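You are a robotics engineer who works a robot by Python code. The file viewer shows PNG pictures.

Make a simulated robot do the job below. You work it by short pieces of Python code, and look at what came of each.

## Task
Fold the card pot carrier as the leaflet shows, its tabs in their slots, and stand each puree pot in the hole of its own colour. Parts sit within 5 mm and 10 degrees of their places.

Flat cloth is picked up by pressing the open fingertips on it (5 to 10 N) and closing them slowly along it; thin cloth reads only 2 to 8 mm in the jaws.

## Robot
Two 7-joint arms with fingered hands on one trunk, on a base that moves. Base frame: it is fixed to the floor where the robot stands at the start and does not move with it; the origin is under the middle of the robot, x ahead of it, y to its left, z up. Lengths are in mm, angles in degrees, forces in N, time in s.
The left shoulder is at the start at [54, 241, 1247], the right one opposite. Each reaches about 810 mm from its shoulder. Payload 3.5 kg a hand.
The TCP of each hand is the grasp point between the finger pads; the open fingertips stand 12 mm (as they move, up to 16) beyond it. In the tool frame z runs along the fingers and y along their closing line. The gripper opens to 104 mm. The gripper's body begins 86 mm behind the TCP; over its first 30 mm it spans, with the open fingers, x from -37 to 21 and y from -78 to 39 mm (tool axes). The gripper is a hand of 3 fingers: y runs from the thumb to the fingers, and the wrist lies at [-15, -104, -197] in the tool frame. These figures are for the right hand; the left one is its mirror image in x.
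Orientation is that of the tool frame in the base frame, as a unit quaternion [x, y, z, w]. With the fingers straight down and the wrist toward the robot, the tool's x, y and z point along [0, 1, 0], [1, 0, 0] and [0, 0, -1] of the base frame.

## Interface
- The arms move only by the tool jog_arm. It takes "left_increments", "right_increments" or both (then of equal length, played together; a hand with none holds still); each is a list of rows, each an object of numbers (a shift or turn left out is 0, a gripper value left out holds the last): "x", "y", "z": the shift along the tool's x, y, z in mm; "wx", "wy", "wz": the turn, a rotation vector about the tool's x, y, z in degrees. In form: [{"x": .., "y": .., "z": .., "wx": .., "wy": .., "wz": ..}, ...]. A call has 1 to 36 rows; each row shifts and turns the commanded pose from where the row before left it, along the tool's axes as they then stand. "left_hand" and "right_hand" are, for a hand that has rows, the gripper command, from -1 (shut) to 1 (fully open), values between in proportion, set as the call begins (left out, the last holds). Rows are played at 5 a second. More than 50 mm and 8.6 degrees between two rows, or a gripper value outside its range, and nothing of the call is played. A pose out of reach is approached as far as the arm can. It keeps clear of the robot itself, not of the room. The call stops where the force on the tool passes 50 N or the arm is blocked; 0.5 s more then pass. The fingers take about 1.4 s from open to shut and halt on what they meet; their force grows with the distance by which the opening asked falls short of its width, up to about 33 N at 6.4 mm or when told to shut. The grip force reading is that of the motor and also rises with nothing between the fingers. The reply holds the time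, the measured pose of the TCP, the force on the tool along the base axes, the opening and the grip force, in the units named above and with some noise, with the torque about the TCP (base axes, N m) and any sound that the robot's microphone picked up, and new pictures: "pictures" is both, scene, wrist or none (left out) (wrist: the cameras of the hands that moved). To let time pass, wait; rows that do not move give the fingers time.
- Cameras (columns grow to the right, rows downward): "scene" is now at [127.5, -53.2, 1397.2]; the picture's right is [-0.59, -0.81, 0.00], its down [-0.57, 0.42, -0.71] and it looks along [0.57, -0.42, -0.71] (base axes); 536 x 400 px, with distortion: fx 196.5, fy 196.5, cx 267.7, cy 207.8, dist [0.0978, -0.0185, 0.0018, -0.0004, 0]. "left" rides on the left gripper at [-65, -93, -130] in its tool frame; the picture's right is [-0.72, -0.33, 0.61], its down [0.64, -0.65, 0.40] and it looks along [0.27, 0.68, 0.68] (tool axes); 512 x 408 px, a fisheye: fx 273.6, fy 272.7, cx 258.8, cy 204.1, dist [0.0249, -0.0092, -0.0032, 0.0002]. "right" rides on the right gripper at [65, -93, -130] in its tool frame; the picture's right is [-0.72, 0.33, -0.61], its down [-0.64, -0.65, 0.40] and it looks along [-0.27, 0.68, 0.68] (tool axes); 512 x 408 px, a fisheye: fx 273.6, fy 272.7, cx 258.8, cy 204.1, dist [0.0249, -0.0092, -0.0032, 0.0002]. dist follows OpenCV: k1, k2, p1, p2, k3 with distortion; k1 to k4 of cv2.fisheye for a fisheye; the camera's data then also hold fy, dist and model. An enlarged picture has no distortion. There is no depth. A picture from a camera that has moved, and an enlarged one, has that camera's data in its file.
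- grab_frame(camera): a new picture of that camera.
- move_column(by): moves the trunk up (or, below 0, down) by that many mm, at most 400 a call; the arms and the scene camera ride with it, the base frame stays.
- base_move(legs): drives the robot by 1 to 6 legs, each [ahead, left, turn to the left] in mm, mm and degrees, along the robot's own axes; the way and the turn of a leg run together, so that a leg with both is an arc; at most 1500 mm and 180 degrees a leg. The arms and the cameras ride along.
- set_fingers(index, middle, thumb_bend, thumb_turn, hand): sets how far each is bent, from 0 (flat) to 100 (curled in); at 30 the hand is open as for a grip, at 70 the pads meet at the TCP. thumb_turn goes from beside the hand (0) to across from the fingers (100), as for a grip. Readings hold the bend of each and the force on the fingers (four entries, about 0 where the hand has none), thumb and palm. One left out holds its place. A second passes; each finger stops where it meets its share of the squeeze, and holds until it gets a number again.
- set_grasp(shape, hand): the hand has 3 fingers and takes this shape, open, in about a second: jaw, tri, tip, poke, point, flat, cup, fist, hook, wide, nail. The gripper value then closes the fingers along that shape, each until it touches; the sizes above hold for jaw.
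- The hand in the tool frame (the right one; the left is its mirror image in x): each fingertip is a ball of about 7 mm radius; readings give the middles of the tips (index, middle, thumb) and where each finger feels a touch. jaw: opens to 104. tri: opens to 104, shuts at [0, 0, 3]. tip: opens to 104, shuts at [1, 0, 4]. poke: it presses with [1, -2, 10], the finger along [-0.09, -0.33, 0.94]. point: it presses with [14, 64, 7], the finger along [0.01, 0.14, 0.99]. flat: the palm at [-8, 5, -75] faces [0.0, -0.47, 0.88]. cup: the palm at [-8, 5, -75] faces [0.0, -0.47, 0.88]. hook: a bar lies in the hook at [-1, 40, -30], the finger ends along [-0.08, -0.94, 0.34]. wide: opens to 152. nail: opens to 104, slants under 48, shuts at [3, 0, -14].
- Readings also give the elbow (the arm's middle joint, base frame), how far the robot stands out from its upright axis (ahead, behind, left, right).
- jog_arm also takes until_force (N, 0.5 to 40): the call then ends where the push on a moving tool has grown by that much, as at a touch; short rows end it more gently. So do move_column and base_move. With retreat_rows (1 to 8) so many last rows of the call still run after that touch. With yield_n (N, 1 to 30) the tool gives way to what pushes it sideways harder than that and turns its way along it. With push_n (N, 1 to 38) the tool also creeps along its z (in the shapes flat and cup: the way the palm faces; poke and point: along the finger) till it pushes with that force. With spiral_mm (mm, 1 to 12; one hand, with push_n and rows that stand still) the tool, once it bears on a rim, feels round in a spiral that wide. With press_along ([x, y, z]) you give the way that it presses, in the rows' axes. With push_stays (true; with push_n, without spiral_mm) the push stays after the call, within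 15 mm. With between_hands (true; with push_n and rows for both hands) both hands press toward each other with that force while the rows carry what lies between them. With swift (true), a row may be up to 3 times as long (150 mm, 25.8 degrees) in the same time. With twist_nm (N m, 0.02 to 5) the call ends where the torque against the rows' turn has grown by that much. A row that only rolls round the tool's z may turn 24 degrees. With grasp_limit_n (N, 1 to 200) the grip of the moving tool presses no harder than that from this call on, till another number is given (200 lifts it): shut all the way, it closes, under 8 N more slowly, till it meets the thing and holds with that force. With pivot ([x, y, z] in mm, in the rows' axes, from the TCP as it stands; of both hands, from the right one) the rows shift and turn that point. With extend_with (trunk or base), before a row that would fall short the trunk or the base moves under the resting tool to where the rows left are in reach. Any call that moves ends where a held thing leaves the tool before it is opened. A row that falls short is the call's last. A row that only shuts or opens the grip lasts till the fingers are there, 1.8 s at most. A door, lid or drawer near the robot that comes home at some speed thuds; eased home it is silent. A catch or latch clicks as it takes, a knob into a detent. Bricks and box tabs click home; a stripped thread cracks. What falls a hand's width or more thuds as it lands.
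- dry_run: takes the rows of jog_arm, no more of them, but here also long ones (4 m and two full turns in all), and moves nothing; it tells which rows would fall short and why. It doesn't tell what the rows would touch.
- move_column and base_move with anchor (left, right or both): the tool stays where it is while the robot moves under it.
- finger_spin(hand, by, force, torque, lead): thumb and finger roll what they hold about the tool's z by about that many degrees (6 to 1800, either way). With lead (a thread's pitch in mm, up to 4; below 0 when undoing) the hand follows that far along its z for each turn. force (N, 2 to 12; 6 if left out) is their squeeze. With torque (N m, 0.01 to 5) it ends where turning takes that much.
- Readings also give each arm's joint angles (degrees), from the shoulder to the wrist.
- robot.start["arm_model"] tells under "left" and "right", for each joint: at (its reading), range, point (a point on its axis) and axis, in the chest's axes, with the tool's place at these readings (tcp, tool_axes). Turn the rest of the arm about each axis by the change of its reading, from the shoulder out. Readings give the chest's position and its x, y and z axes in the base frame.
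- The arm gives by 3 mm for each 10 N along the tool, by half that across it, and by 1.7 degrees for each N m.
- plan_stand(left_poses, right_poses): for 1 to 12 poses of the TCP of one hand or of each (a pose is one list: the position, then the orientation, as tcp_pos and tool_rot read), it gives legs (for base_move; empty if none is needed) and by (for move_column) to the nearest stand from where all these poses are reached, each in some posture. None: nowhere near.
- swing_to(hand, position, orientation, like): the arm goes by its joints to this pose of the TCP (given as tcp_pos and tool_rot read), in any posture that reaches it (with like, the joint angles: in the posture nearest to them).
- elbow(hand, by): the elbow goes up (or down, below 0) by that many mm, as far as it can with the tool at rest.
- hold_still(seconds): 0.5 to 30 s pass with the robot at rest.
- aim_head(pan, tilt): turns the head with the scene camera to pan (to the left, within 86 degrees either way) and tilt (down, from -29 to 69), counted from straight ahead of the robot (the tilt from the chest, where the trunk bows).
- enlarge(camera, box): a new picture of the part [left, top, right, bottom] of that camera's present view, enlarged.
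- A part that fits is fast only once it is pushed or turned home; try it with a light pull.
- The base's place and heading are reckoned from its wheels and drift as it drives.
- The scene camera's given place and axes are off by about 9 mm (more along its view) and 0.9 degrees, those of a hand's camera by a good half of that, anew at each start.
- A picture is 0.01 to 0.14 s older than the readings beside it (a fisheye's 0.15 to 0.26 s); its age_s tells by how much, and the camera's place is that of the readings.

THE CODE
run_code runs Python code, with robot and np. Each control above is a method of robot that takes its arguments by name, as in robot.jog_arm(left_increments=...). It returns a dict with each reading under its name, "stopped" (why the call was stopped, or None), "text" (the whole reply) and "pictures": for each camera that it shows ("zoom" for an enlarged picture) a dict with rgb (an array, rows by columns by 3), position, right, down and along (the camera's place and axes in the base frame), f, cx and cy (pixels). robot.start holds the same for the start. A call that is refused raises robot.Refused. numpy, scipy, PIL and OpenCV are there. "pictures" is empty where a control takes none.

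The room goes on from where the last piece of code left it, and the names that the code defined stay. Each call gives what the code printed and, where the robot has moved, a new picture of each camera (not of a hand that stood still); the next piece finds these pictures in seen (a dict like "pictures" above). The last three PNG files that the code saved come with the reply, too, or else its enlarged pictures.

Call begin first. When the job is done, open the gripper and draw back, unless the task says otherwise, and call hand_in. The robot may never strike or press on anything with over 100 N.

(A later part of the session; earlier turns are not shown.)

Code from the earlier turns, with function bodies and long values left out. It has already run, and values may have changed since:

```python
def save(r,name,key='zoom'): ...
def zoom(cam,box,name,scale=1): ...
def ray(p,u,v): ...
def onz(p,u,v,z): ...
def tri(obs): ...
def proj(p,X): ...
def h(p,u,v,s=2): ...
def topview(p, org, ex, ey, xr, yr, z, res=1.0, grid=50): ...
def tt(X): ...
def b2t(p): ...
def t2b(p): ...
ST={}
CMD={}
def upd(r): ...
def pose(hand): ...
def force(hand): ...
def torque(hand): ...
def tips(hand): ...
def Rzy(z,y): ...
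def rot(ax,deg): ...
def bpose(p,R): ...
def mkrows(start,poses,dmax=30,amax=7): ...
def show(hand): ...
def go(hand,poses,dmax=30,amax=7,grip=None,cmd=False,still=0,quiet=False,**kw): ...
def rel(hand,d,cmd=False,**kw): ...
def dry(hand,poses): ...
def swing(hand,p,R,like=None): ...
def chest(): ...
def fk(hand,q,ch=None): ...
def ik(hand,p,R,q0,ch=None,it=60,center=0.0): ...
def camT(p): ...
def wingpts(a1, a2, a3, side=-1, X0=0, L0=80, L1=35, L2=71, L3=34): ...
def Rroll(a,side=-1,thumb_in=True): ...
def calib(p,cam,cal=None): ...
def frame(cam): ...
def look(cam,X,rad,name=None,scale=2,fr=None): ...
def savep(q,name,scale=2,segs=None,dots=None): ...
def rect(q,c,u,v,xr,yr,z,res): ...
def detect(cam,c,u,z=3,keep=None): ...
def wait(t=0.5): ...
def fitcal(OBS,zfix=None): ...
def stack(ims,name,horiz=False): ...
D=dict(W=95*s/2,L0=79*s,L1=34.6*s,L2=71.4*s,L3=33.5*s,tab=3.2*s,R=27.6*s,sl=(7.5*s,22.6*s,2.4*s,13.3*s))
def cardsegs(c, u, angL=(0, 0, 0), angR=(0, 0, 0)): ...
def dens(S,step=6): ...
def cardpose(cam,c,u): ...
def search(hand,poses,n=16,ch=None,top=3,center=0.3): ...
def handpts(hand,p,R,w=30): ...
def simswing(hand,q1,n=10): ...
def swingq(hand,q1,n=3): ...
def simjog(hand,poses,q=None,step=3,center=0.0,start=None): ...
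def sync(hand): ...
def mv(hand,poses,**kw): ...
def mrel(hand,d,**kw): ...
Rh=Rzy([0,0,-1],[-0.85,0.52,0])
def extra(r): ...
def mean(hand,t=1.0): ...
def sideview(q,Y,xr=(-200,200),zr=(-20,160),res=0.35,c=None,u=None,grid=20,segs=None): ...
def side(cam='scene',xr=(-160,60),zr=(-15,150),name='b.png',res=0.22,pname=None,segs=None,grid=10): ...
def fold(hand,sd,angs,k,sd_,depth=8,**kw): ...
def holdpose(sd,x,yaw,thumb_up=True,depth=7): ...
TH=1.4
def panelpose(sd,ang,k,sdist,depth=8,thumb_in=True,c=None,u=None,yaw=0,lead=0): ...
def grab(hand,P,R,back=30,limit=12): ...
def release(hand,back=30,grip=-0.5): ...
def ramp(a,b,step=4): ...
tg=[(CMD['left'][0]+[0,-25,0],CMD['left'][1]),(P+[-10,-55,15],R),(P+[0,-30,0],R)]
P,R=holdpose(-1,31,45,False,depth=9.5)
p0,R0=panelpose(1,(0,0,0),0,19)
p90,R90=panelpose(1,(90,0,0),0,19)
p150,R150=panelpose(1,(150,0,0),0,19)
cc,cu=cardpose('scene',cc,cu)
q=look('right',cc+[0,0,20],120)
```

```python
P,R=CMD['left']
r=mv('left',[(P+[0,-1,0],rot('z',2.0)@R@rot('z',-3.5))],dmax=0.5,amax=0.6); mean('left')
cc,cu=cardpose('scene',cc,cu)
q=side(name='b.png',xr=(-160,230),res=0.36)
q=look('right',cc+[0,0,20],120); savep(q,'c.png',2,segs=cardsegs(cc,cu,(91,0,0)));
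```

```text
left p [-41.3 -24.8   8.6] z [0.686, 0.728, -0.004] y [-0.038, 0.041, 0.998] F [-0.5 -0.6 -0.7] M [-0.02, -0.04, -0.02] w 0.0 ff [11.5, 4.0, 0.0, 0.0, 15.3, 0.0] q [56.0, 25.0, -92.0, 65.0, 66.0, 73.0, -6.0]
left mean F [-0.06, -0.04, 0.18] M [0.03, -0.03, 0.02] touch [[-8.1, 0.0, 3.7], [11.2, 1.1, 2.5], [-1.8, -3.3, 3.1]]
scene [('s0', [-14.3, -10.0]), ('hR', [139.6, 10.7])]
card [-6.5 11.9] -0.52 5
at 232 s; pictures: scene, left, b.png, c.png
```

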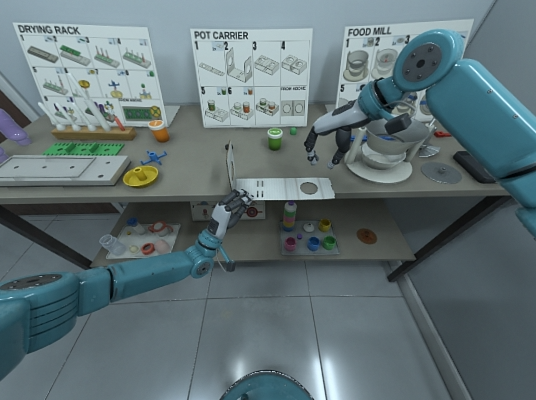

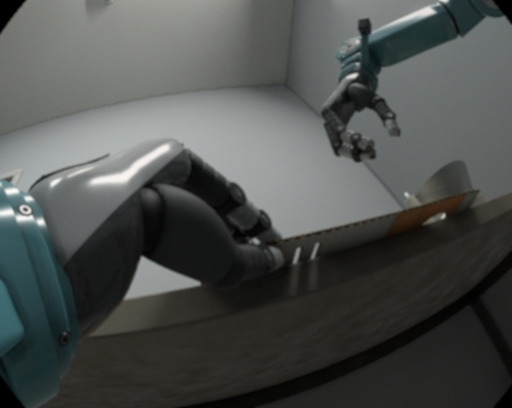

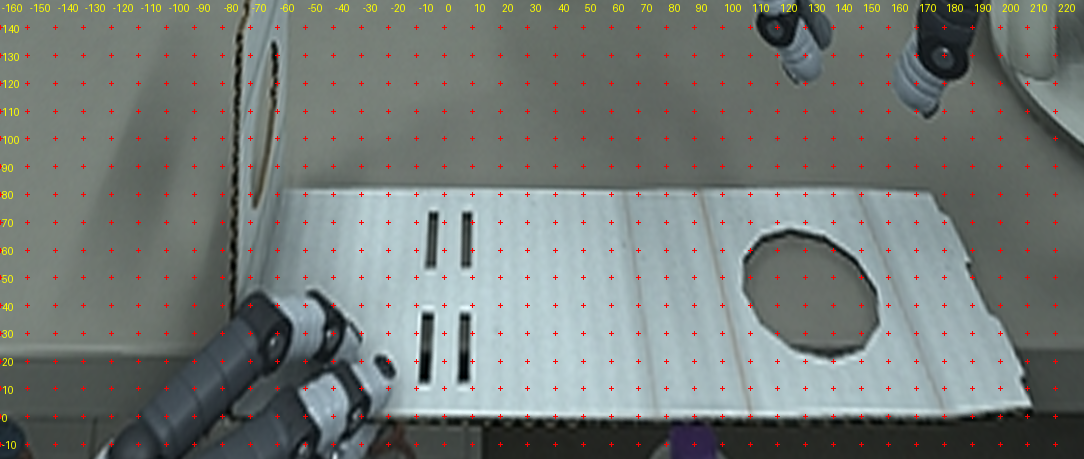

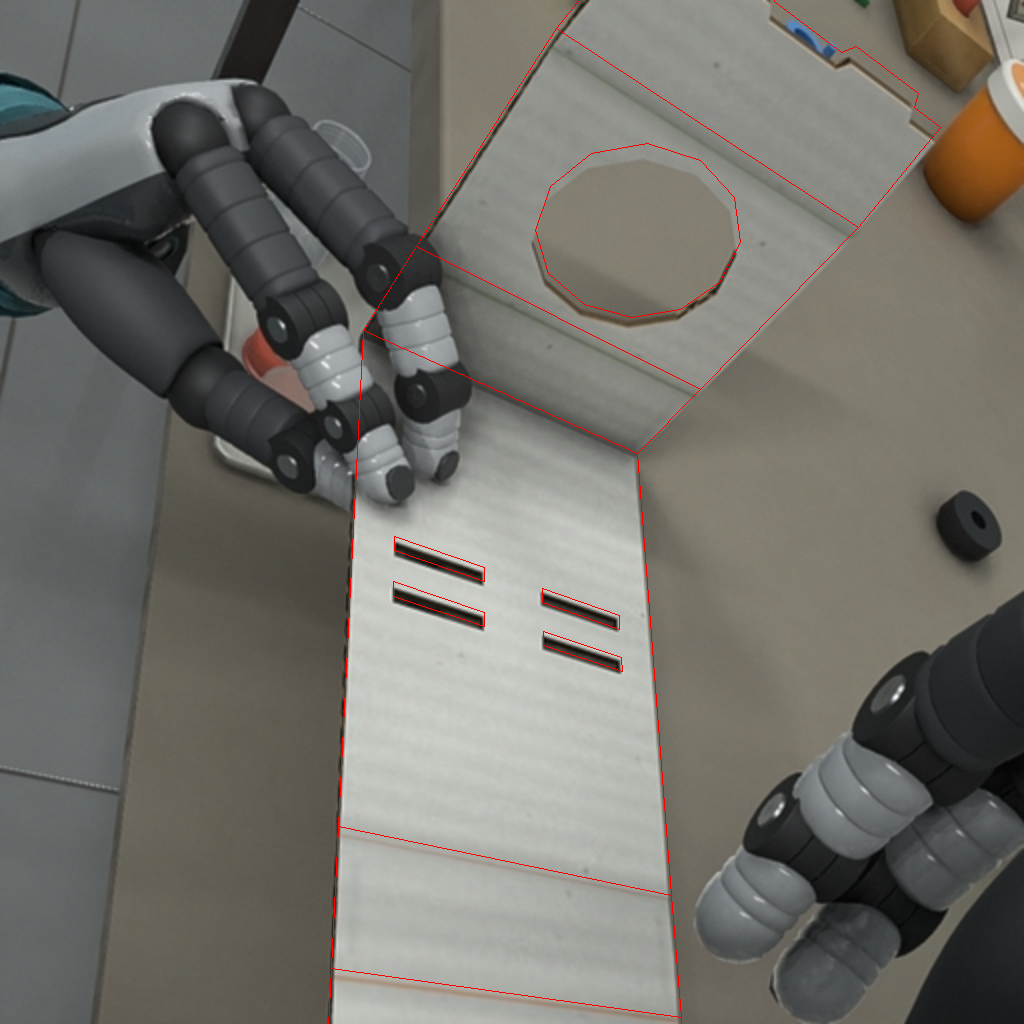

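```python
sync('right')
Rm=Rzy([-0.877,-0.102,-0.469],[-0.456,0.482,0.748])
p0,R0=panelpose(1,(0,0,0),1,20); p90,R90=panelpose(1,(90,0,0),0,19); p150,R150=panelpose(1,(150,0,0),0,19)
tg=[([100,-110,190],Rzy([-0.5,0,-0.87],[-0.7,0.6,0.4])),([30,-150,200],Rm),([130,-70,130],R150),([130,-70,80],R90),(p0+[0,-45,0],R0)]
dry('right',tg)
r=mv('right',tg[:1],grip=-0.45); r=mv('right',tg[1:2])
dry('right',tg[2:]); simjog('right',tg[2:],step=5)
```

```text
every row is in reach
right fingertips at the last pose, as now bent (base frame): [[286.0, -486.0, 803.0], [293.0, -471.0, 803.0], [288.0, -480.0, 841.0]]
right p [  99.8 -108.7  189.5] z [-0.499, 0.002, -0.866] y [-0.696, 0.595, 0.403] F [-0.7 -0.3  0. ] M [0.0, 0.0, 0.01] w 28.6 ff [0.0, 0.0, 0.0, 0.0, 0.1, 0.0] q [64.0, 45.0, -34.0, 115.0, 90.0, -62.0, 4.0]
right p [  28.7 -147.7  201.7] z [-0.876, -0.102, -0.47] y [-0.457, 0.482, 0.747] F [0.2 0.4 0. ] M [0.01, 0.03, -0.02] w 28.6 ff [0.0, 0.0, 0.0, 0.1, 0.0, 0.0] q [43.0, 32.0, -25.0, 114.0, 108.0, -46.0, -19.0]
every row is in reach
right fingertips at the last pose, as now bent (base frame): [[284.0, -486.0, 800.0], [290.0, -471.0, 800.0], [285.0, -480.0, 843.0]]
0 [  35.4 -142.5  196.9] [ 38.  34. -24. 118. 104. -39. -18.] 0.0 [ 397.9 -387.1   68.7]
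5 [  69.2 -116.6  173. ] [ 15.  25. -17. 130.  56. -17.   0.] 0.001 [ 357.1 -483.2   13.3]
10 [103.  -90.7 149.1] [  0.  -3. -15. 125.  33.   4. -12.] 0.0 [ 211.5 -555.4  -10.2]
15 [130.  -70.  124.4] [  1. -22. -15. 106.  27.  35. -19.] 0.0 [ 117.5 -543.2   12.3]
20 [130.  -70.   96.7] [  3. -23. -22. 104.  59.  48. -21.] 0.001 [ 109.5 -534.5   15.2]
25 [129.  -70.4  68.8] [  5. -23. -26. 107.  87.  58. -17.] 0.001 [ 107.8 -525.5   15.7]
30 [126.6 -71.3  40.6] [  5. -23. -25. 114. 115.  63.  -9.] 0.001 [ 108.3 -523.8   15.4]
35 [124.2 -72.3  12.5] [  4. -23. -17. 121. 147.  63.  -2.] 0.001 [ 111.6 -530.    14.1]
36 [123.7 -72.5   6.9] [  4. -23. -15. 122. 154.  63.  -1.] 0.0 [ 112.8 -531.8   13.6]
at 235 s; pictures: scene, right
```

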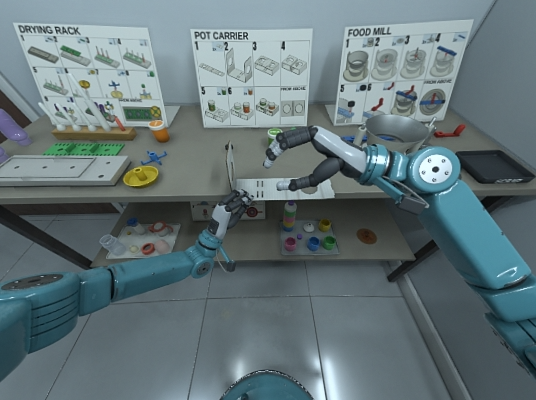

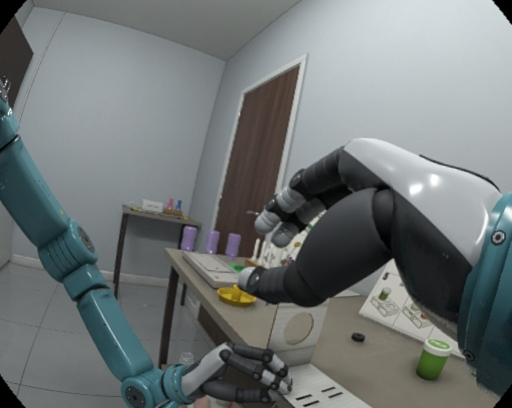

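```python
r=mv('right',tg[2:3]); r=mv('right',tg[3:4]); 
if ST['right_joint angles'][5]>0:
    r=mv('right',tg[4:]); sync('right'); show('right')
```

```text
right p [132.9 -68.3 130.7] z [0.004, 1.0, -0.002] y [0.494, -0.001, 0.87] F [0.2 1.  0.2] M [-0.0, 0.03, 0.05] w 28.6 ff [0.0, 0.0, 0.0, 0.0, 0.1, 0.0] q [24.0, 17.0, -50.0, 108.0, 81.0, 70.0, -56.0]
right p [129.7 -69.   78.8] z [0.003, 1.0, 0.002] y [1.0, -0.003, -0.002] F [-1.1 -0.4  0.1] M [-0.01, -0.0, 0.0] w 28.6 ff [0.1, 0.1, 0.1, 0.0, 0.0, 0.0] q [19.0, -2.0, -44.0, 105.0, 97.0, 82.0, -21.0]
right p [126.7 -72.3   9.4] z [0.003, 1.0, 0.002] y [0.002, 0.002, -1.0] F [-0.5 -0.6 -0.1] M [0.01, -0.02, 0.03] w 28.6 ff [0.0, 0.0, 0.0, 0.1, 0.0, 0.0] q [15.0, 3.0, -31.0, 122.0, 158.0, 76.0, 28.0]
right p [126.6 -72.3   9.3] z [0.005, 1.0, 0.003] y [0.004, 0.003, -1.0] F [ 0.3 -1.1  0.7] M [-0.04, 0.01, -0.02] w 28.6 ff [0.1, 0.1, 0.0, 0.1, 0.0, 0.0] q [15.0, 3.0, -31.0, 122.0, 158.0, 76.0, 28.0]
at 245 s; pictures: scene, right
```

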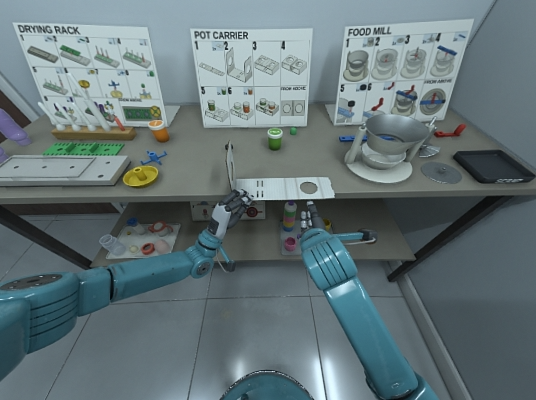

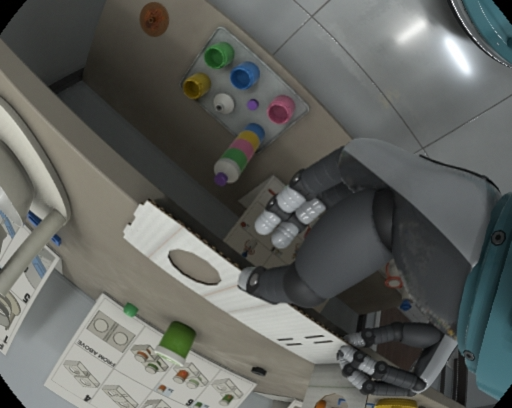

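```python
cc,cu=cardpose('scene',cc,cu)
P,R=panelpose(1,(0,0,0),1,25)
r=mv('right',[(P-25*R[:,2],R)],dmax=8); sync('right')
q=look('scene',P,60); savep(q,'c.png',2,segs=cardsegs(cc,cu,(91,0,0)),dots=tips('right'));
ok=grab('right',P,R,back=25)
r=fold('right',1,ramp((0,0,0),(25,0,0),3),1,25); mean('left')
r=fold('right',1,ramp((25,0,0),(60,0,0),3),1,25); mean('left')
q=side(name='b.png',xr=(-100,200),res=0.3,pname='a.png',segs=cardsegs(cc,cu,(91,0,0),(60,0,0)))
```

```text
scene [('s0', [-14.5, -10.1]), ('hR', [139.4, 12.2])]
card [-6.9 11.7] 0.17 5
right p [129.4 -49.1   6.4] z [-0.006, 1.0, 0.0] y [-0.003, 0.0, -1.0] F [ 0.   0.4 -0.2] M [-0.03, -0.01, -0.01] w 28.6 ff [0.1, 0.1, 0.1, 0.1, 0.0, 0.1] q [18.0, 3.0, -29.0, 118.0, 161.0, 74.0, 27.0]
right p [126.5 -26.8   6. ] z [0.001, 1.0, -0.005] y [0.003, -0.005, -1.0] F [0.2 0.4 1.8] M [-0.04, -0.01, -0.03] w 6.7 ff [4.4, 1.9, 0.0, 0.1, 8.3, 0.0] q [21.0, 2.0, -28.0, 114.0, 162.0, 73.0, 26.0]
right mean F [-0.31, 0.16, 2.31] M [-0.03, -0.0, 0.0] touch [[4.9, 0.4, 2.2], [-11.3, 0.7, 3.3], [-0.3, -2.6, 2.7]]
right p [122.9 -26.6  28.9] z [0.003, 1.0, -0.007] y [0.425, -0.008, -0.905] F [ 2.8  0.7 -0.6] M [0.02, -0.01, -0.02] w 3.9 ff [6.6, 3.0, 0.0, 0.0, 8.4, 0.0] q [28.0, 1.0, -38.0, 110.0, 145.0, 85.0, 18.0]
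right mean F [2.74, -0.21, -0.52] M [-0.01, 0.01, -0.05] touch [[6.2, 1.9, 2.6], [-9.7, 0.9, 3.0], [0.0, -0.9, 1.3]]
[[6.1, 7.2, 2.5], [-10.1, 6.7, 2.7], [0.6, -6.2, 1.4]]
left mean F [-2.61, 1.06, 1.7] M [0.05, -0.04, 0.09] touch [[-8.3, -1.0, 4.5], [11.5, 1.2, 3.7], [-2.0, -2.2, 2.0]]
right p [ 96.2 -27.6  57. ] z [0.003, 1.0, -0.009] y [0.868, -0.007, -0.497] F [3.2 0.6 0.9] M [-0.01, -0.05, -0.03] w 4.5 ff [5.8, 4.1, 0.1, 0.0, 7.9, 0.1] q [36.0, -0.0, -52.0, 98.0, 126.0, 96.0, 4.0]
right mean F [2.48, -0.16, 0.96] M [0.0, -0.03, -0.01] touch [[5.4, 0.8, 2.5], [-10.3, 2.0, 2.8], [1.0, -0.7, 1.7]]
[[5.5, 6.5, 2.5], [-10.1, 6.7, 2.7], [1.0, -6.9, 1.2]]
left mean F [-2.79, 0.02, -0.48] M [-0.0, 0.01, 0.01] touch [[-6.2, 0.0, 4.1], [12.2, 1.3, 3.2], [-0.8, -2.3, 3.4]]
at 263 s; pictures: scene, right, c.png, b.png, a.png
```

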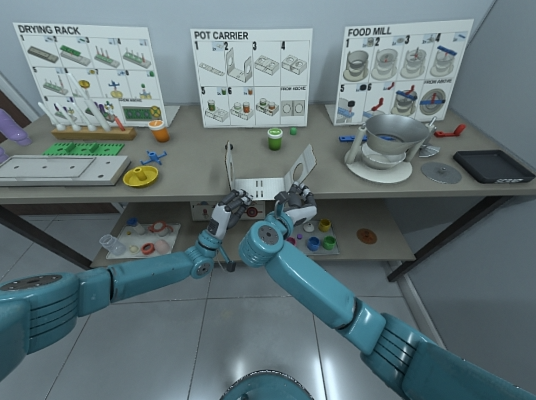

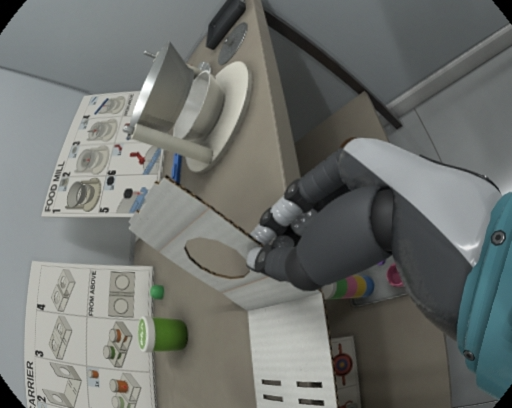

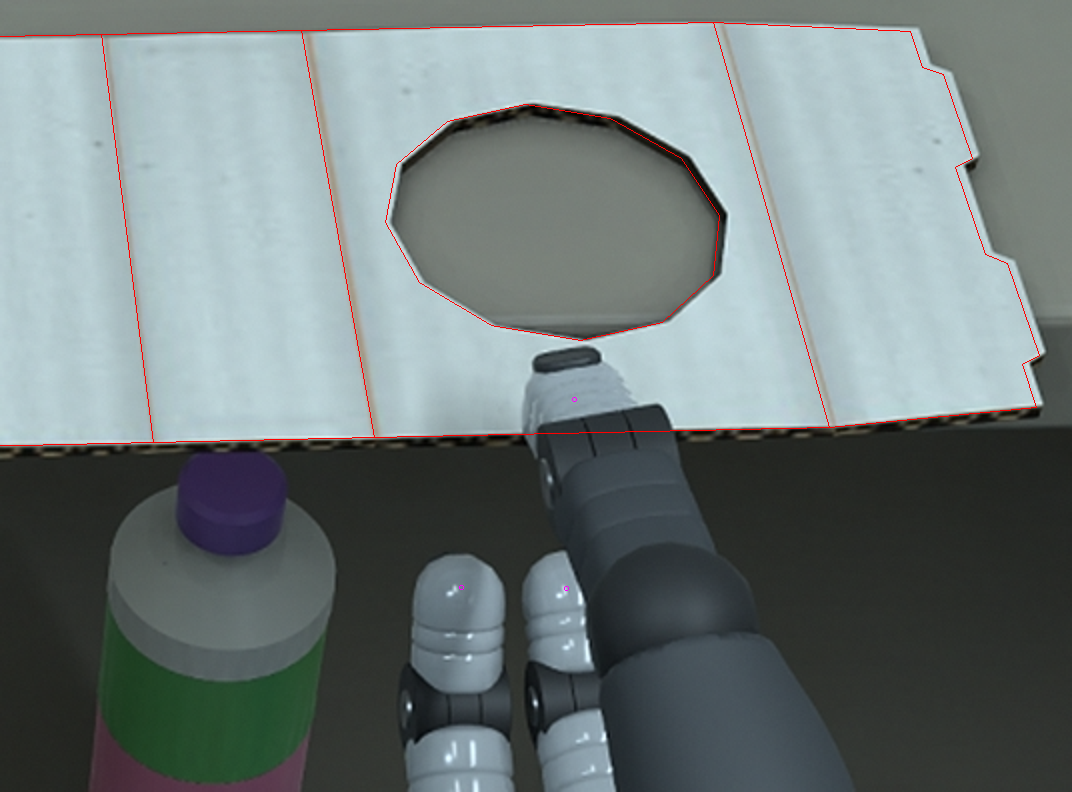

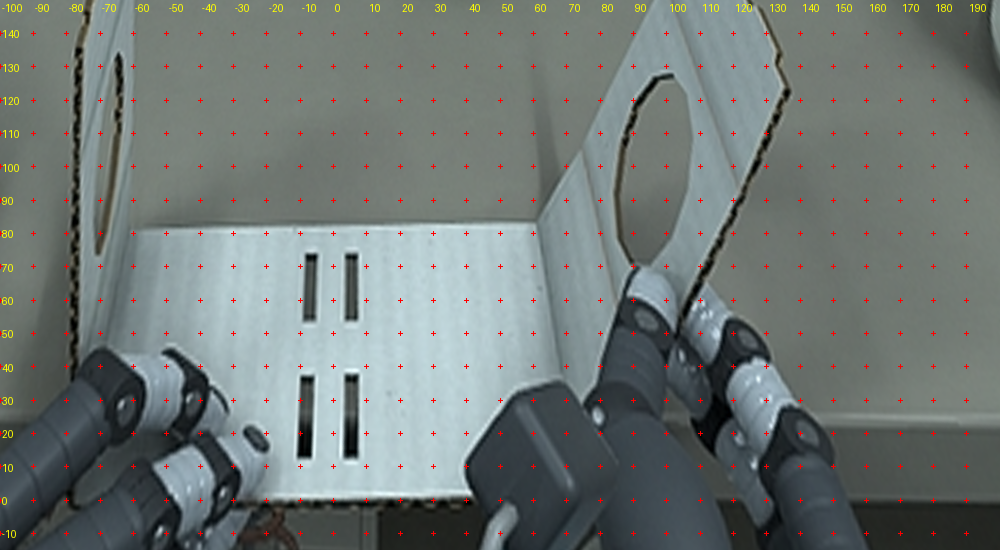

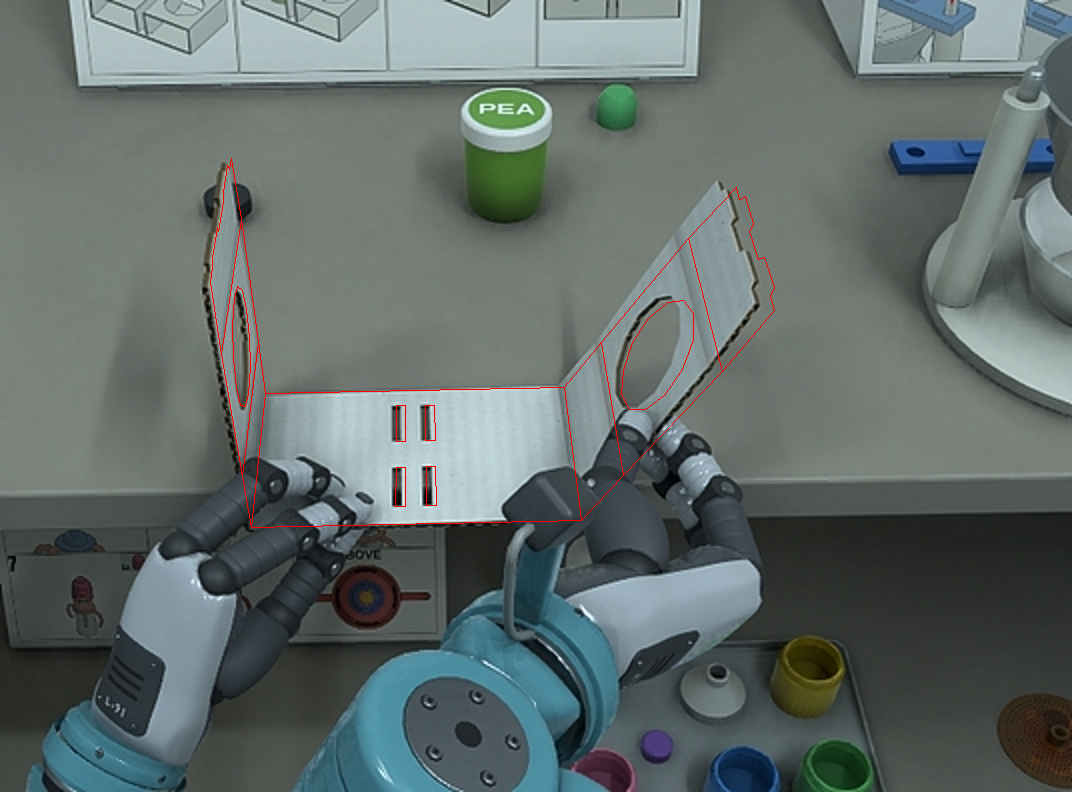

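```python
OFF={'left':np.zeros(3),'right':np.array([1.5,0,0])}
def fpath(hand,sd,angs,k,sd_,**kw):
    return [(P+OFF[hand],R) for P,R in (panelpose(sd,a,k,sd_,**kw) for a in angs)]
def fold(hand,sd,angs,k,sd_,depth=8,lead=0,yaw=0,**kw):
    r=mv(hand,fpath(hand,sd,angs,k,sd_,depth=depth,lead=lead,yaw=yaw),**kw); mean(hand); return r
dry('right',fpath('right',1,ramp((60,0,0),(132,0,0),8)+ramp((132,0,0),(90,0,0),20)+ramp((90,0,0),(90,90,0),15)+ramp((90,90,0),(55,135,0),15),1,25))
r=fold('right',1,ramp((60,0,0),(90,0,0),3),1,25); mean('left')
r=fold('right',1,ramp((90,0,0),(112,0,0),3),1,25); mean('left')
q=side(name='b.png',xr=(-100,120),res=0.22,pname='a.png',segs=cardsegs(cc,cu,(91,0,0),(112,0,0)))
```

```text
every row is in reach
right fingertips at the last pose, as now bent (base frame): [[356.0, -439.0, 848.0], [350.0, -454.0, 852.0], [352.0, -446.0, 836.0]]
right p [ 68.5 -27.1  64.1] z [0.004, 1.0, -0.007] y [1.0, -0.004, 0.001] F [ 1.5  1.1 -0.1] M [0.01, -0.06, 0.02] w 4.5 ff [5.8, 3.6, 0.0, 0.0, 8.0, 0.1] q [41.0, -2.0, -63.0, 85.0, 114.0, 100.0, -10.0]
right mean F [1.31, 0.0, 0.28] M [-0.01, -0.0, 0.01] touch [[5.9, 2.2, 3.1], [-10.5, 1.6, 3.3], [1.2, -1.1, 2.4]]
left mean F [-1.51, -0.02, -0.36] M [-0.05, -0.02, 0.04] touch [[-7.6, 0.1, 3.9], [11.0, 0.4, 3.2], [-1.2, -3.1, 3.2]]
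right p [ 47.2 -27.   59.9] z [-0.001, 1.0, -0.002] y [0.923, 0.001, 0.384] F [ 1.5 -1.   1.3] M [0.0, -0.03, -0.02] w 4.6 ff [5.7, 4.4, 0.0, 0.0, 8.5, 0.1] q [44.0, -2.0, -71.0, 75.0, 106.0, 101.0, -19.0]
right mean F [1.1, -0.37, 1.07] M [0.03, -0.03, 0.01] touch [[5.2, 0.0, 2.9], [-11.5, 1.6, 3.3], [1.0, -0.7, 2.8]]
left mean F [-1.25, 0.19, -0.47] M [0.01, -0.03, 0.04] touch [[-7.1, 0.0, 4.0], [11.2, 0.8, 3.0], [-2.2, -3.0, 3.5]]
at 271 s; pictures: scene, right, b.png, a.png
```

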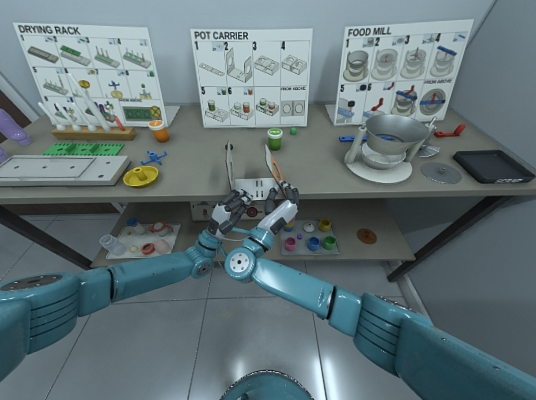

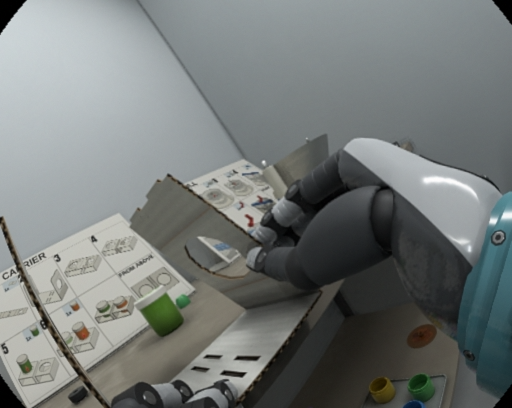

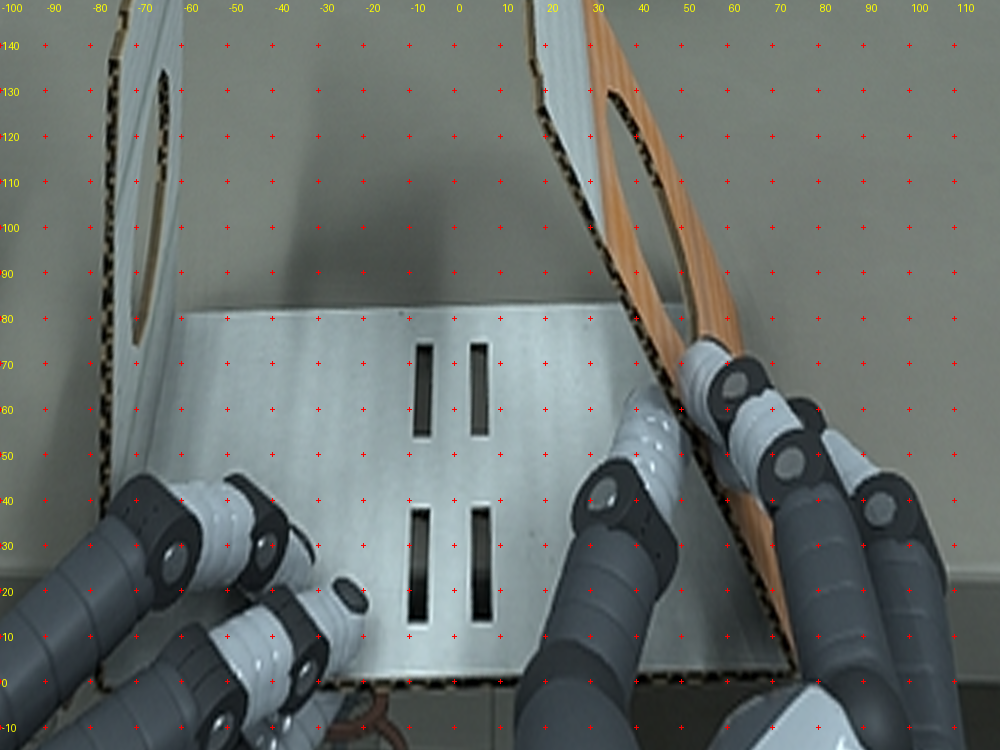

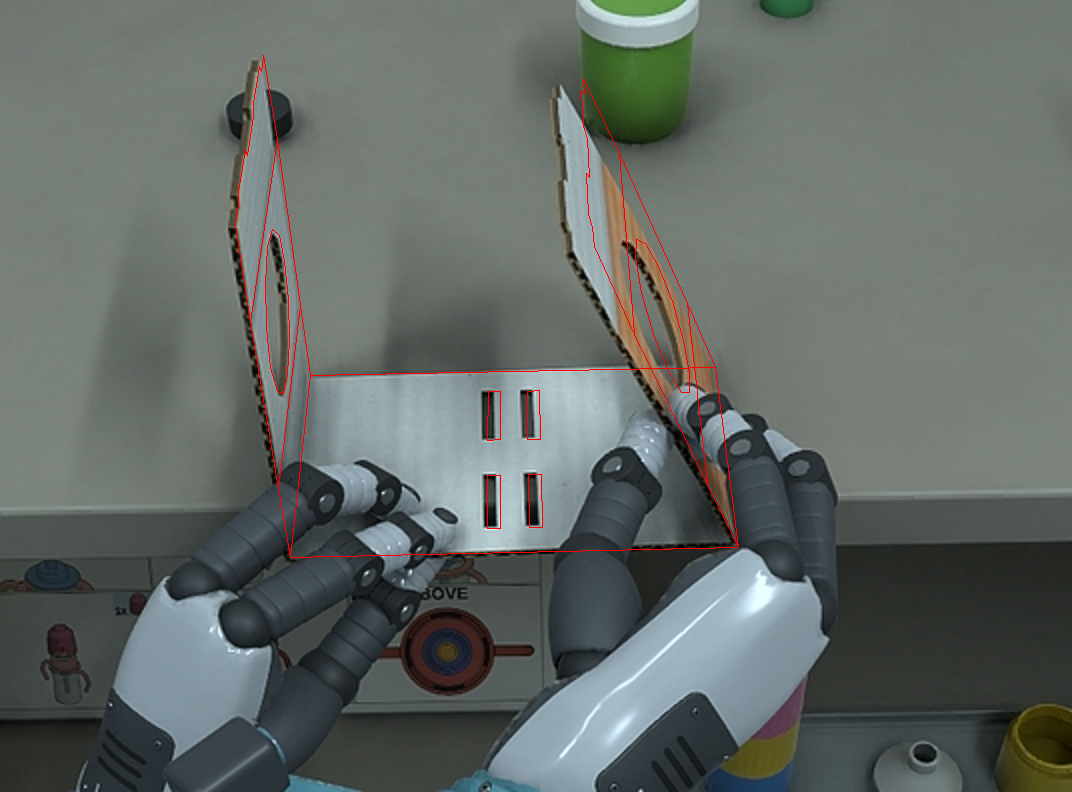

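```python
r=fold('right',1,ramp((112,0,0),(130,0,0),3),1,25); mean('left')
q=side(name='a.png',xr=(-100,120),res=0.25)
r=fold('right',1,ramp((130,0,0),(89,0,0),3),1,25); mean('left')
r=mv('right',[CMD['right']],grip=-0.5,still=6); wait(1)
q=side(name='b.png',xr=(-100,120),res=0.25)
```

```text
right p [ 32.  -28.1  50.1] z [0.004, 1.0, -0.004] y [0.762, -0.001, 0.648] F [1.7 0.3 0.7] M [0.03, -0.03, 0.02] w 4.6 ff [5.6, 3.9, 0.0, 0.0, 7.8, 0.0] q [48.0, -2.0, -79.0, 68.0, 103.0, 102.0, -27.0]
right mean F [0.95, -0.1, 1.0] M [0.01, -0.01, -0.05] touch [[5.1, 0.7, 3.1], [-11.4, 2.7, 2.8], [0.9, -1.1, 3.0]]
left mean F [-1.33, 0.35, -0.73] M [-0.01, 0.01, 0.01] touch [[-6.4, 0.8, 3.9], [11.0, 0.7, 3.5], [-1.8, -3.6, 2.3]]
right p [ 69.5 -26.2  63.3] z [-0.003, 1.0, -0.004] y [1.0, 0.003, -0.012] F [ 0.6 -0.4  2.4] M [0.02, -0.0, 0.0] w 4.7 ff [5.1, 3.5, 0.1, 0.1, 8.5, 0.1] q [43.0, -0.0, -65.0, 85.0, 116.0, 102.0, -8.0]
right mean F [0.24, -0.21, 2.73] M [-0.01, -0.0, -0.01] touch [[6.1, 1.1, 3.1], [-10.8, 0.6, 2.1], [0.9, -2.2, 2.1]]
left mean F [-0.03, 0.41, -0.16] M [0.04, -0.02, -0.01] touch [[-7.1, 0.2, 4.6], [10.7, 2.1, 2.3], [-1.5, -2.0, 3.4]]
right p [ 70.5 -27.7  63.6] z [-0.0, 1.0, -0.003] y [1.0, 0.0, -0.012] F [0.3 0.3 0.4] M [0.02, -0.05, 0.06] w 25.5 ff [0.0, 0.1, 0.1, 0.1, 0.0, 0.1] q [43.0, -0.0, -65.0, 85.0, 116.0, 102.0, -8.0]
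at 284 s; pictures: scene, right, a.png, b.png
```

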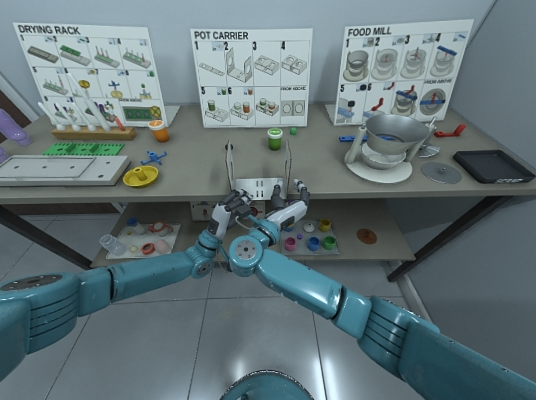

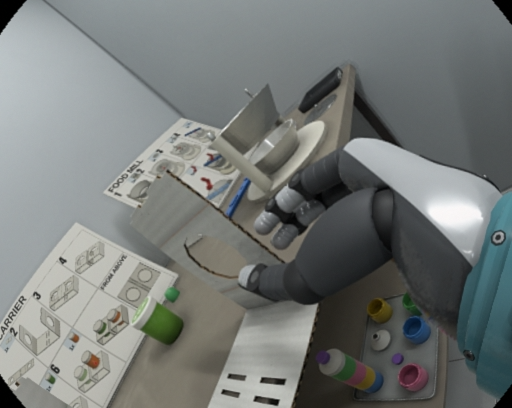

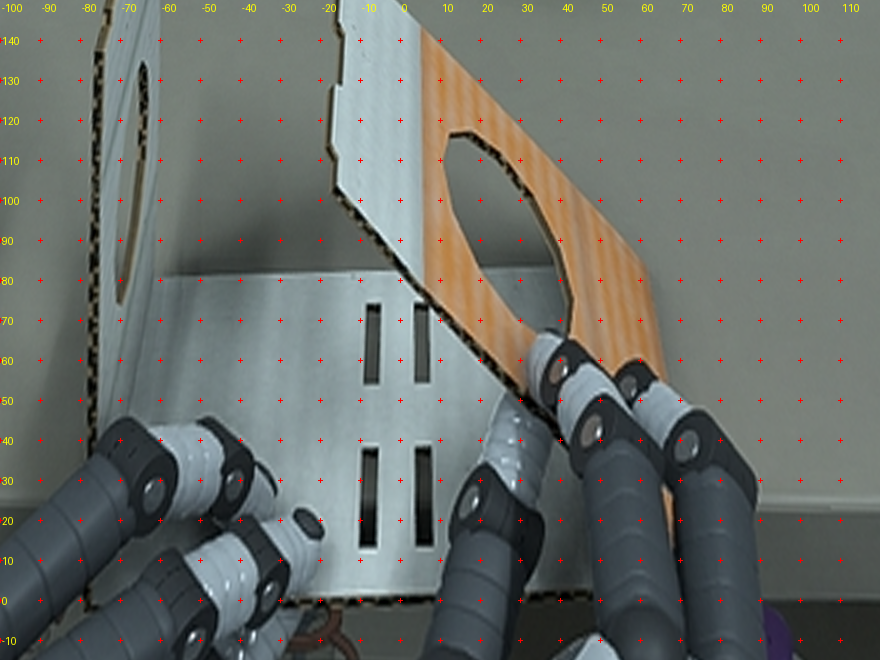

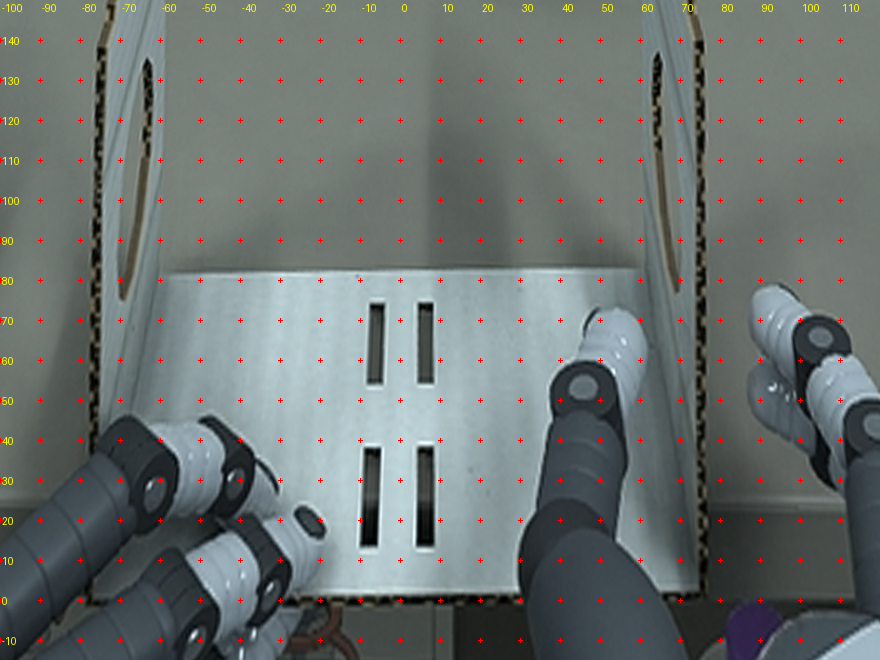

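```python
cc=cc+[-0.6,0.3,0]; cu=rot('z',0.5)@cu
OFF['right']=np.array([2.0,0,1.0])
P,R=fpath('right',1,[(91,0,0)],1,22)[0]
r=mv('right',[(P,R)],dmax=2); r=mv('right',[(P,R)],grip=-0.8,still=2,quiet=True)
r=mv('right',[(P,R)],grip=-1,grasp_limit_n=14,still=5); mean('right')
r=fold('right',1,ramp((91,0,0),(75,35,0),3),1,22); mean('left')
r=fold('right',1,ramp((75,35,0),(62,90,0),3),1,22); mean('left')
q=side(name='a.png',xr=(-100,120),res=0.22)
```

```text
right p [ 68.1 -25.8  60.9] z [-0.01, 1.0, -0.004] y [1.0, 0.01, 0.021] F [-0.1 -0.1  0.1] M [-0.01, -0.01, 0.04] w 25.5 ff [0.0, 0.1, 0.1, 0.0, 0.0, 0.0] q [43.0, -0.0, -66.0, 84.0, 115.0, 101.0, -8.0]
right p [ 68.1 -25.8  60.8] z [-0.01, 1.0, -0.004] y [1.0, 0.01, 0.021] F [-0.3 -0.6  1. ] M [0.03, -0.05, -0.04] w 0.2 ff [8.0, 4.1, 0.0, 0.0, 12.2, 0.0] q [43.0, -0.0, -66.0, 84.0, 115.0, 101.0, -8.0]
right mean F [0.16, 0.14, 0.01] M [-0.03, 0.03, -0.01] touch [[6.7, 0.3, 4.0], [-11.6, -0.2, 4.0], [0.8, -3.4, 2.8]]
right p [ 70.4 -26.8  59.2] z [-0.003, 1.0, 0.001] y [0.939, 0.002, 0.345] F [-1.7  0.8  2.2] M [0.02, 0.05, -0.02] w 0.2 ff [10.7, 1.5, 0.0, 0.1, 13.4, 0.1] q [45.0, 3.0, -72.0, 80.0, 110.0, 102.0, -18.0]
right mean F [-2.02, 0.48, 1.49] M [-0.0, 0.08, -0.04] touch [[7.6, 2.3, 3.9], [-8.9, -2.5, 4.6], [1.2, -3.3, 2.3]]
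left mean F [1.3, 0.04, -0.03] M [0.04, -0.02, -0.01] touch [[-6.6, 0.3, 4.0], [11.2, 2.3, 2.9], [-2.2, -2.5, 2.8]]
right p [ 66.1 -25.6  46.8] z [-0.003, 1.0, -0.004] y [0.472, 0.005, 0.882] F [-1.4  0.6  3.8] M [0.04, 0.02, 0.01] w 0.2 ff [10.0, 4.6, 0.1, 0.1, 11.7, 0.1] q [50.0, 10.0, -85.0, 75.0, 99.0, 97.0, -41.0]
right mean F [-1.17, -0.1, 3.01] M [0.03, 0.07, -0.03] touch [[7.5, 0.9, 3.9], [-10.7, 1.9, 5.3], [1.4, -2.0, 2.7]]
left mean F [1.66, -0.12, -0.1] M [0.01, 0.02, 0.0] touch [[-7.1, 0.6, 3.5], [11.5, 2.2, 3.4], [-1.9, -1.7, 3.4]]
at 299 s; pictures: scene, right, a.png
```

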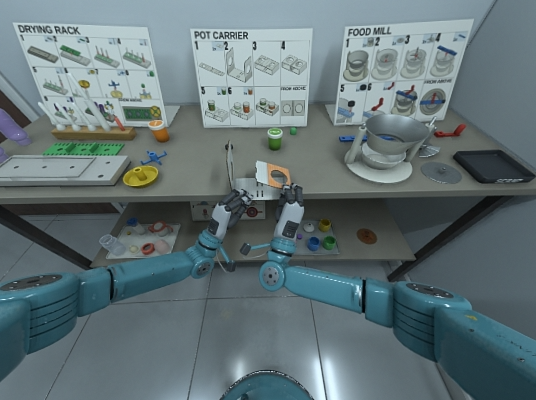

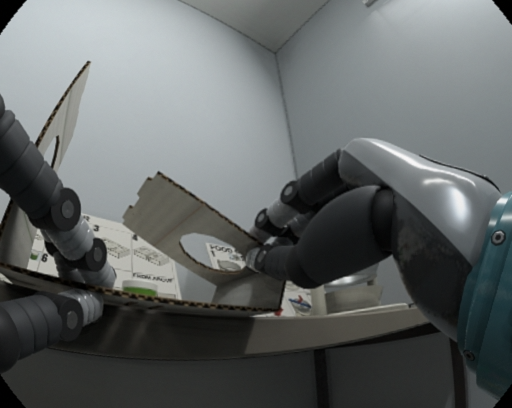

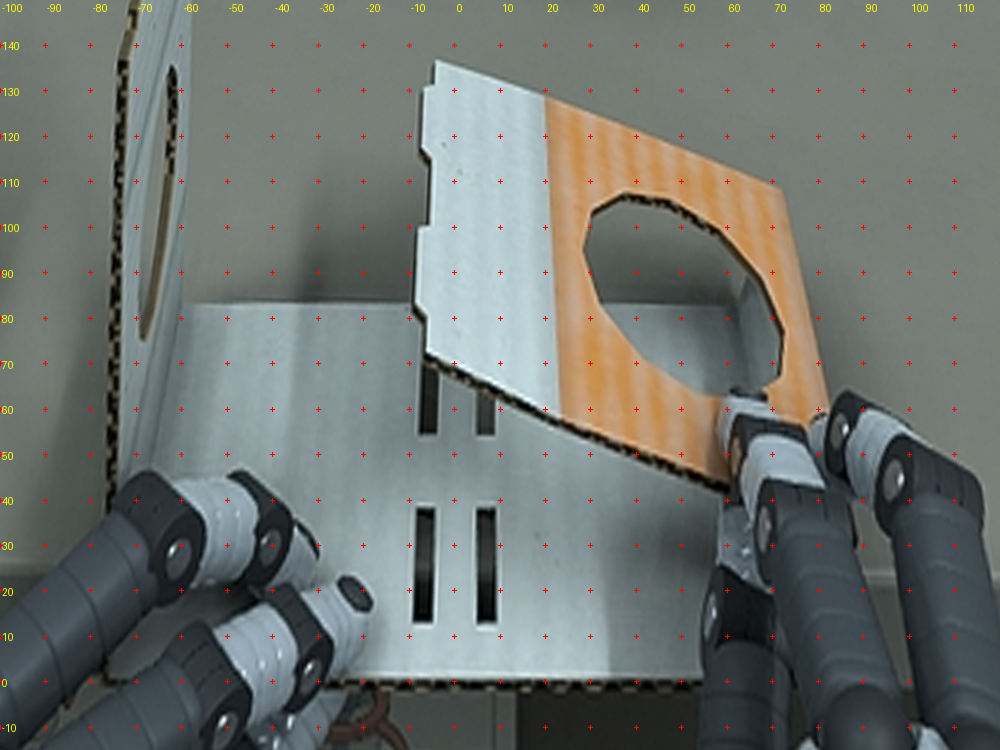

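```python
def solve2(sd,p3):
    # c1,c2 from the place of crease 3 (card frame x,z; mid-plane)
    x=sd*p3[0]-D['L0']; z=p3[1]+TH; a,b=D['L1'],D['L2']; r2=x*x+z*z
    c2=np.arccos(np.clip((r2-a*a-b*b)/(2*a*b),-1,1)); c1=np.arctan2(z,x)-np.arctan2(b*np.sin(c2),a+b*np.cos(c2))
    return np.round(np.degrees([c1%(2*np.pi),c2]),1)
print(solve2(1,(23,57.5)))
r=fold('right',1,ramp((62,90,0),(56,115,0),3),1,22); mean('left')
q=side(name='a.png',xr=(-40,120),zr=(-15,80),res=0.16)
q=side('right',name='b.png',xr=(-40,120),zr=(-15,80),res=0.16)
```

```text
[72.3 85. ]
right p [ 66.7 -25.7  38. ] z [-0.005, 1.0, -0.002] y [0.151, 0.002, 0.988] F [-0.1 -0.   5.2] M [0.05, -0.07, -0.05] w 0.2 ff [10.6, 7.2, 0.0, 0.0, 12.2, 0.1] q [52.0, 15.0, -91.0, 76.0, 95.0, 93.0, -53.0]
right mean F [0.06, -0.28, 5.55] M [0.09, -0.01, -0.03] touch [[8.4, 0.3, 3.5], [-12.0, 2.0, 4.7], [2.3, -2.4, 2.7]]
left mean F [0.93, 0.15, -0.12] M [0.04, 0.02, 0.03] touch [[-6.9, -0.1, 3.9], [10.4, 2.3, 3.4], [-2.3, -2.3, 2.3]]
at 303 s; pictures: scene, right, a.png, b.png
```

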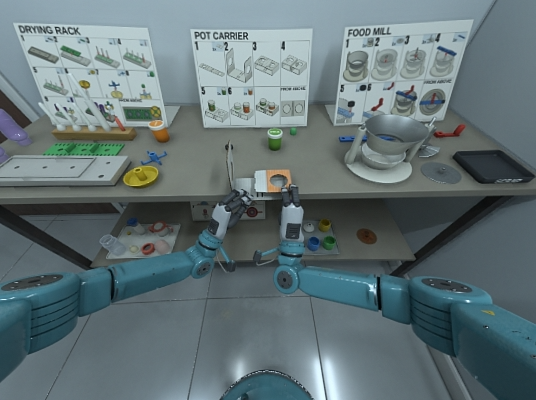

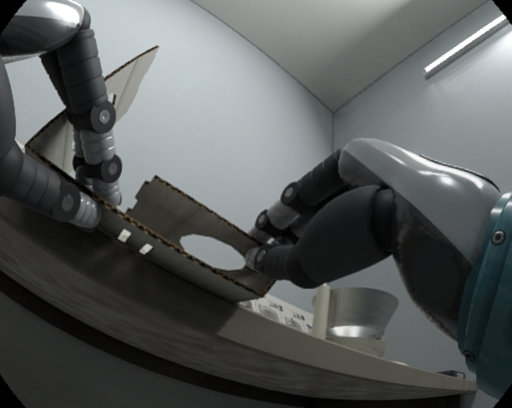

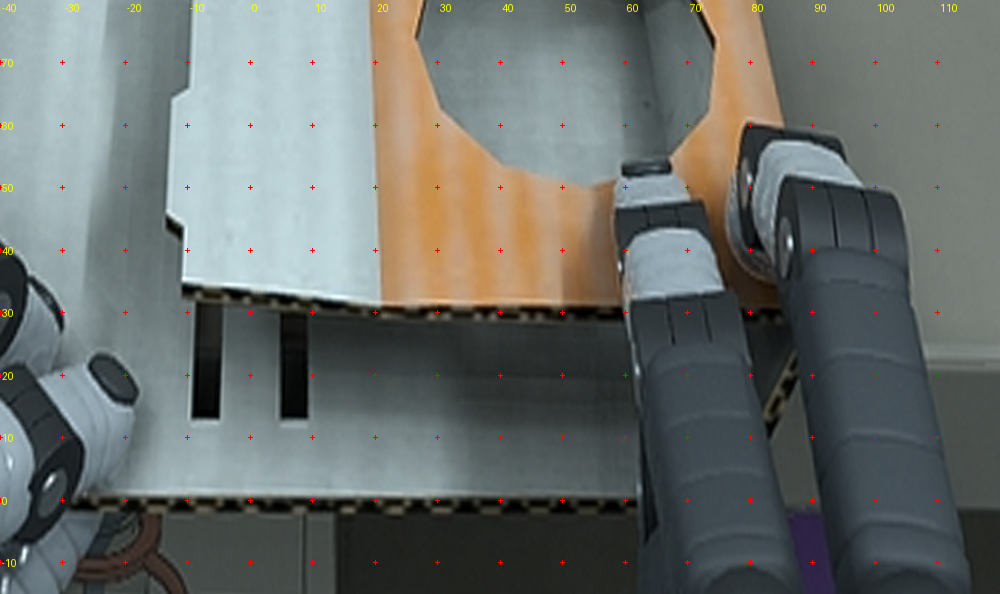

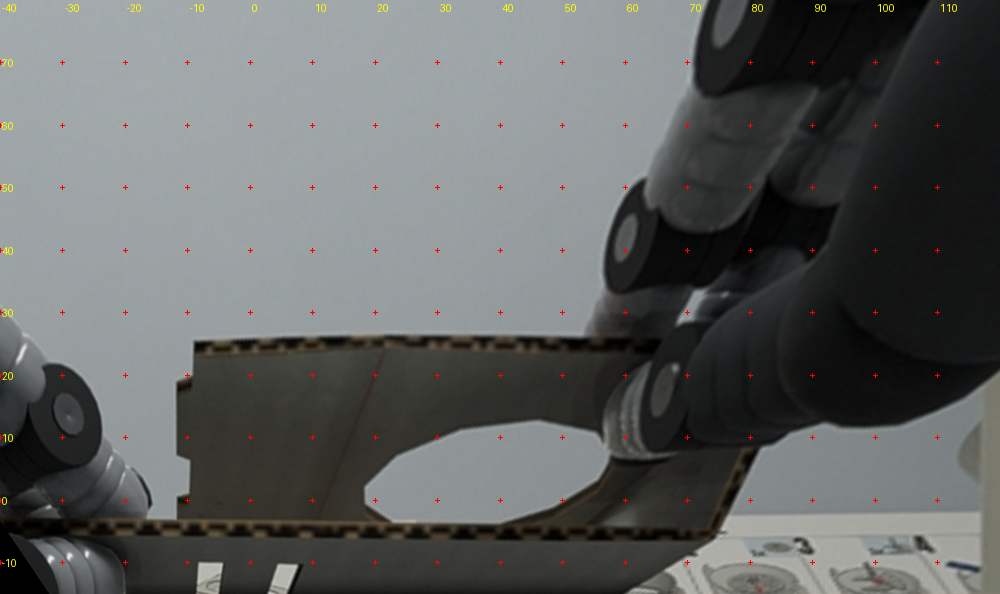

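```python
def nudge(hand,sd,dx,dz,da,dy=0,**kw):
    P,R=CMD[hand]; v=np.cross([0,0,1],cu)
    r=mv(hand,[(P+dx*cu+dy*v+[0,0,dz],rot(v,-sd*da)@R)],dmax=kw.pop('dmax',1.2),amax=kw.pop('amax',2),quiet=True,**kw); mean(hand); return r
nudge('right',1,5.4,-4,9); mean('left'); show('right')
q=side(name='a.png',xr=(-40,120),zr=(-15,80),res=0.16)
q=side('right',name='b.png',xr=(-40,120),zr=(-15,80),res=0.16)
```

```text
right mean F [-0.69, -0.45, 3.83] M [0.07, -0.0, 0.02] touch [[8.8, 0.0, 3.5], [-11.4, 1.6, 3.2], [2.5, -1.7, 3.2]]
left mean F [1.13, 0.22, 0.21] M [-0.01, -0.05, 0.01] touch [[-7.3, 0.3, 4.0], [12.0, 1.7, 3.0], [-0.7, -2.4, 3.3]]
right p [ 70.9 -24.6  33.5] z [-0.006, 1.0, -0.003] y [-0.008, 0.003, 1.0] F [-0.2 -0.1  4.8] M [0.02, -0.0, 0.02] w 0.2 ff [10.8, 5.8, 0.0, 0.0, 12.7, 0.0] q [53.0, 18.0, -93.0, 78.0, 93.0, 89.0, -58.0]
at 307 s; pictures: scene, right, a.png, b.png
```

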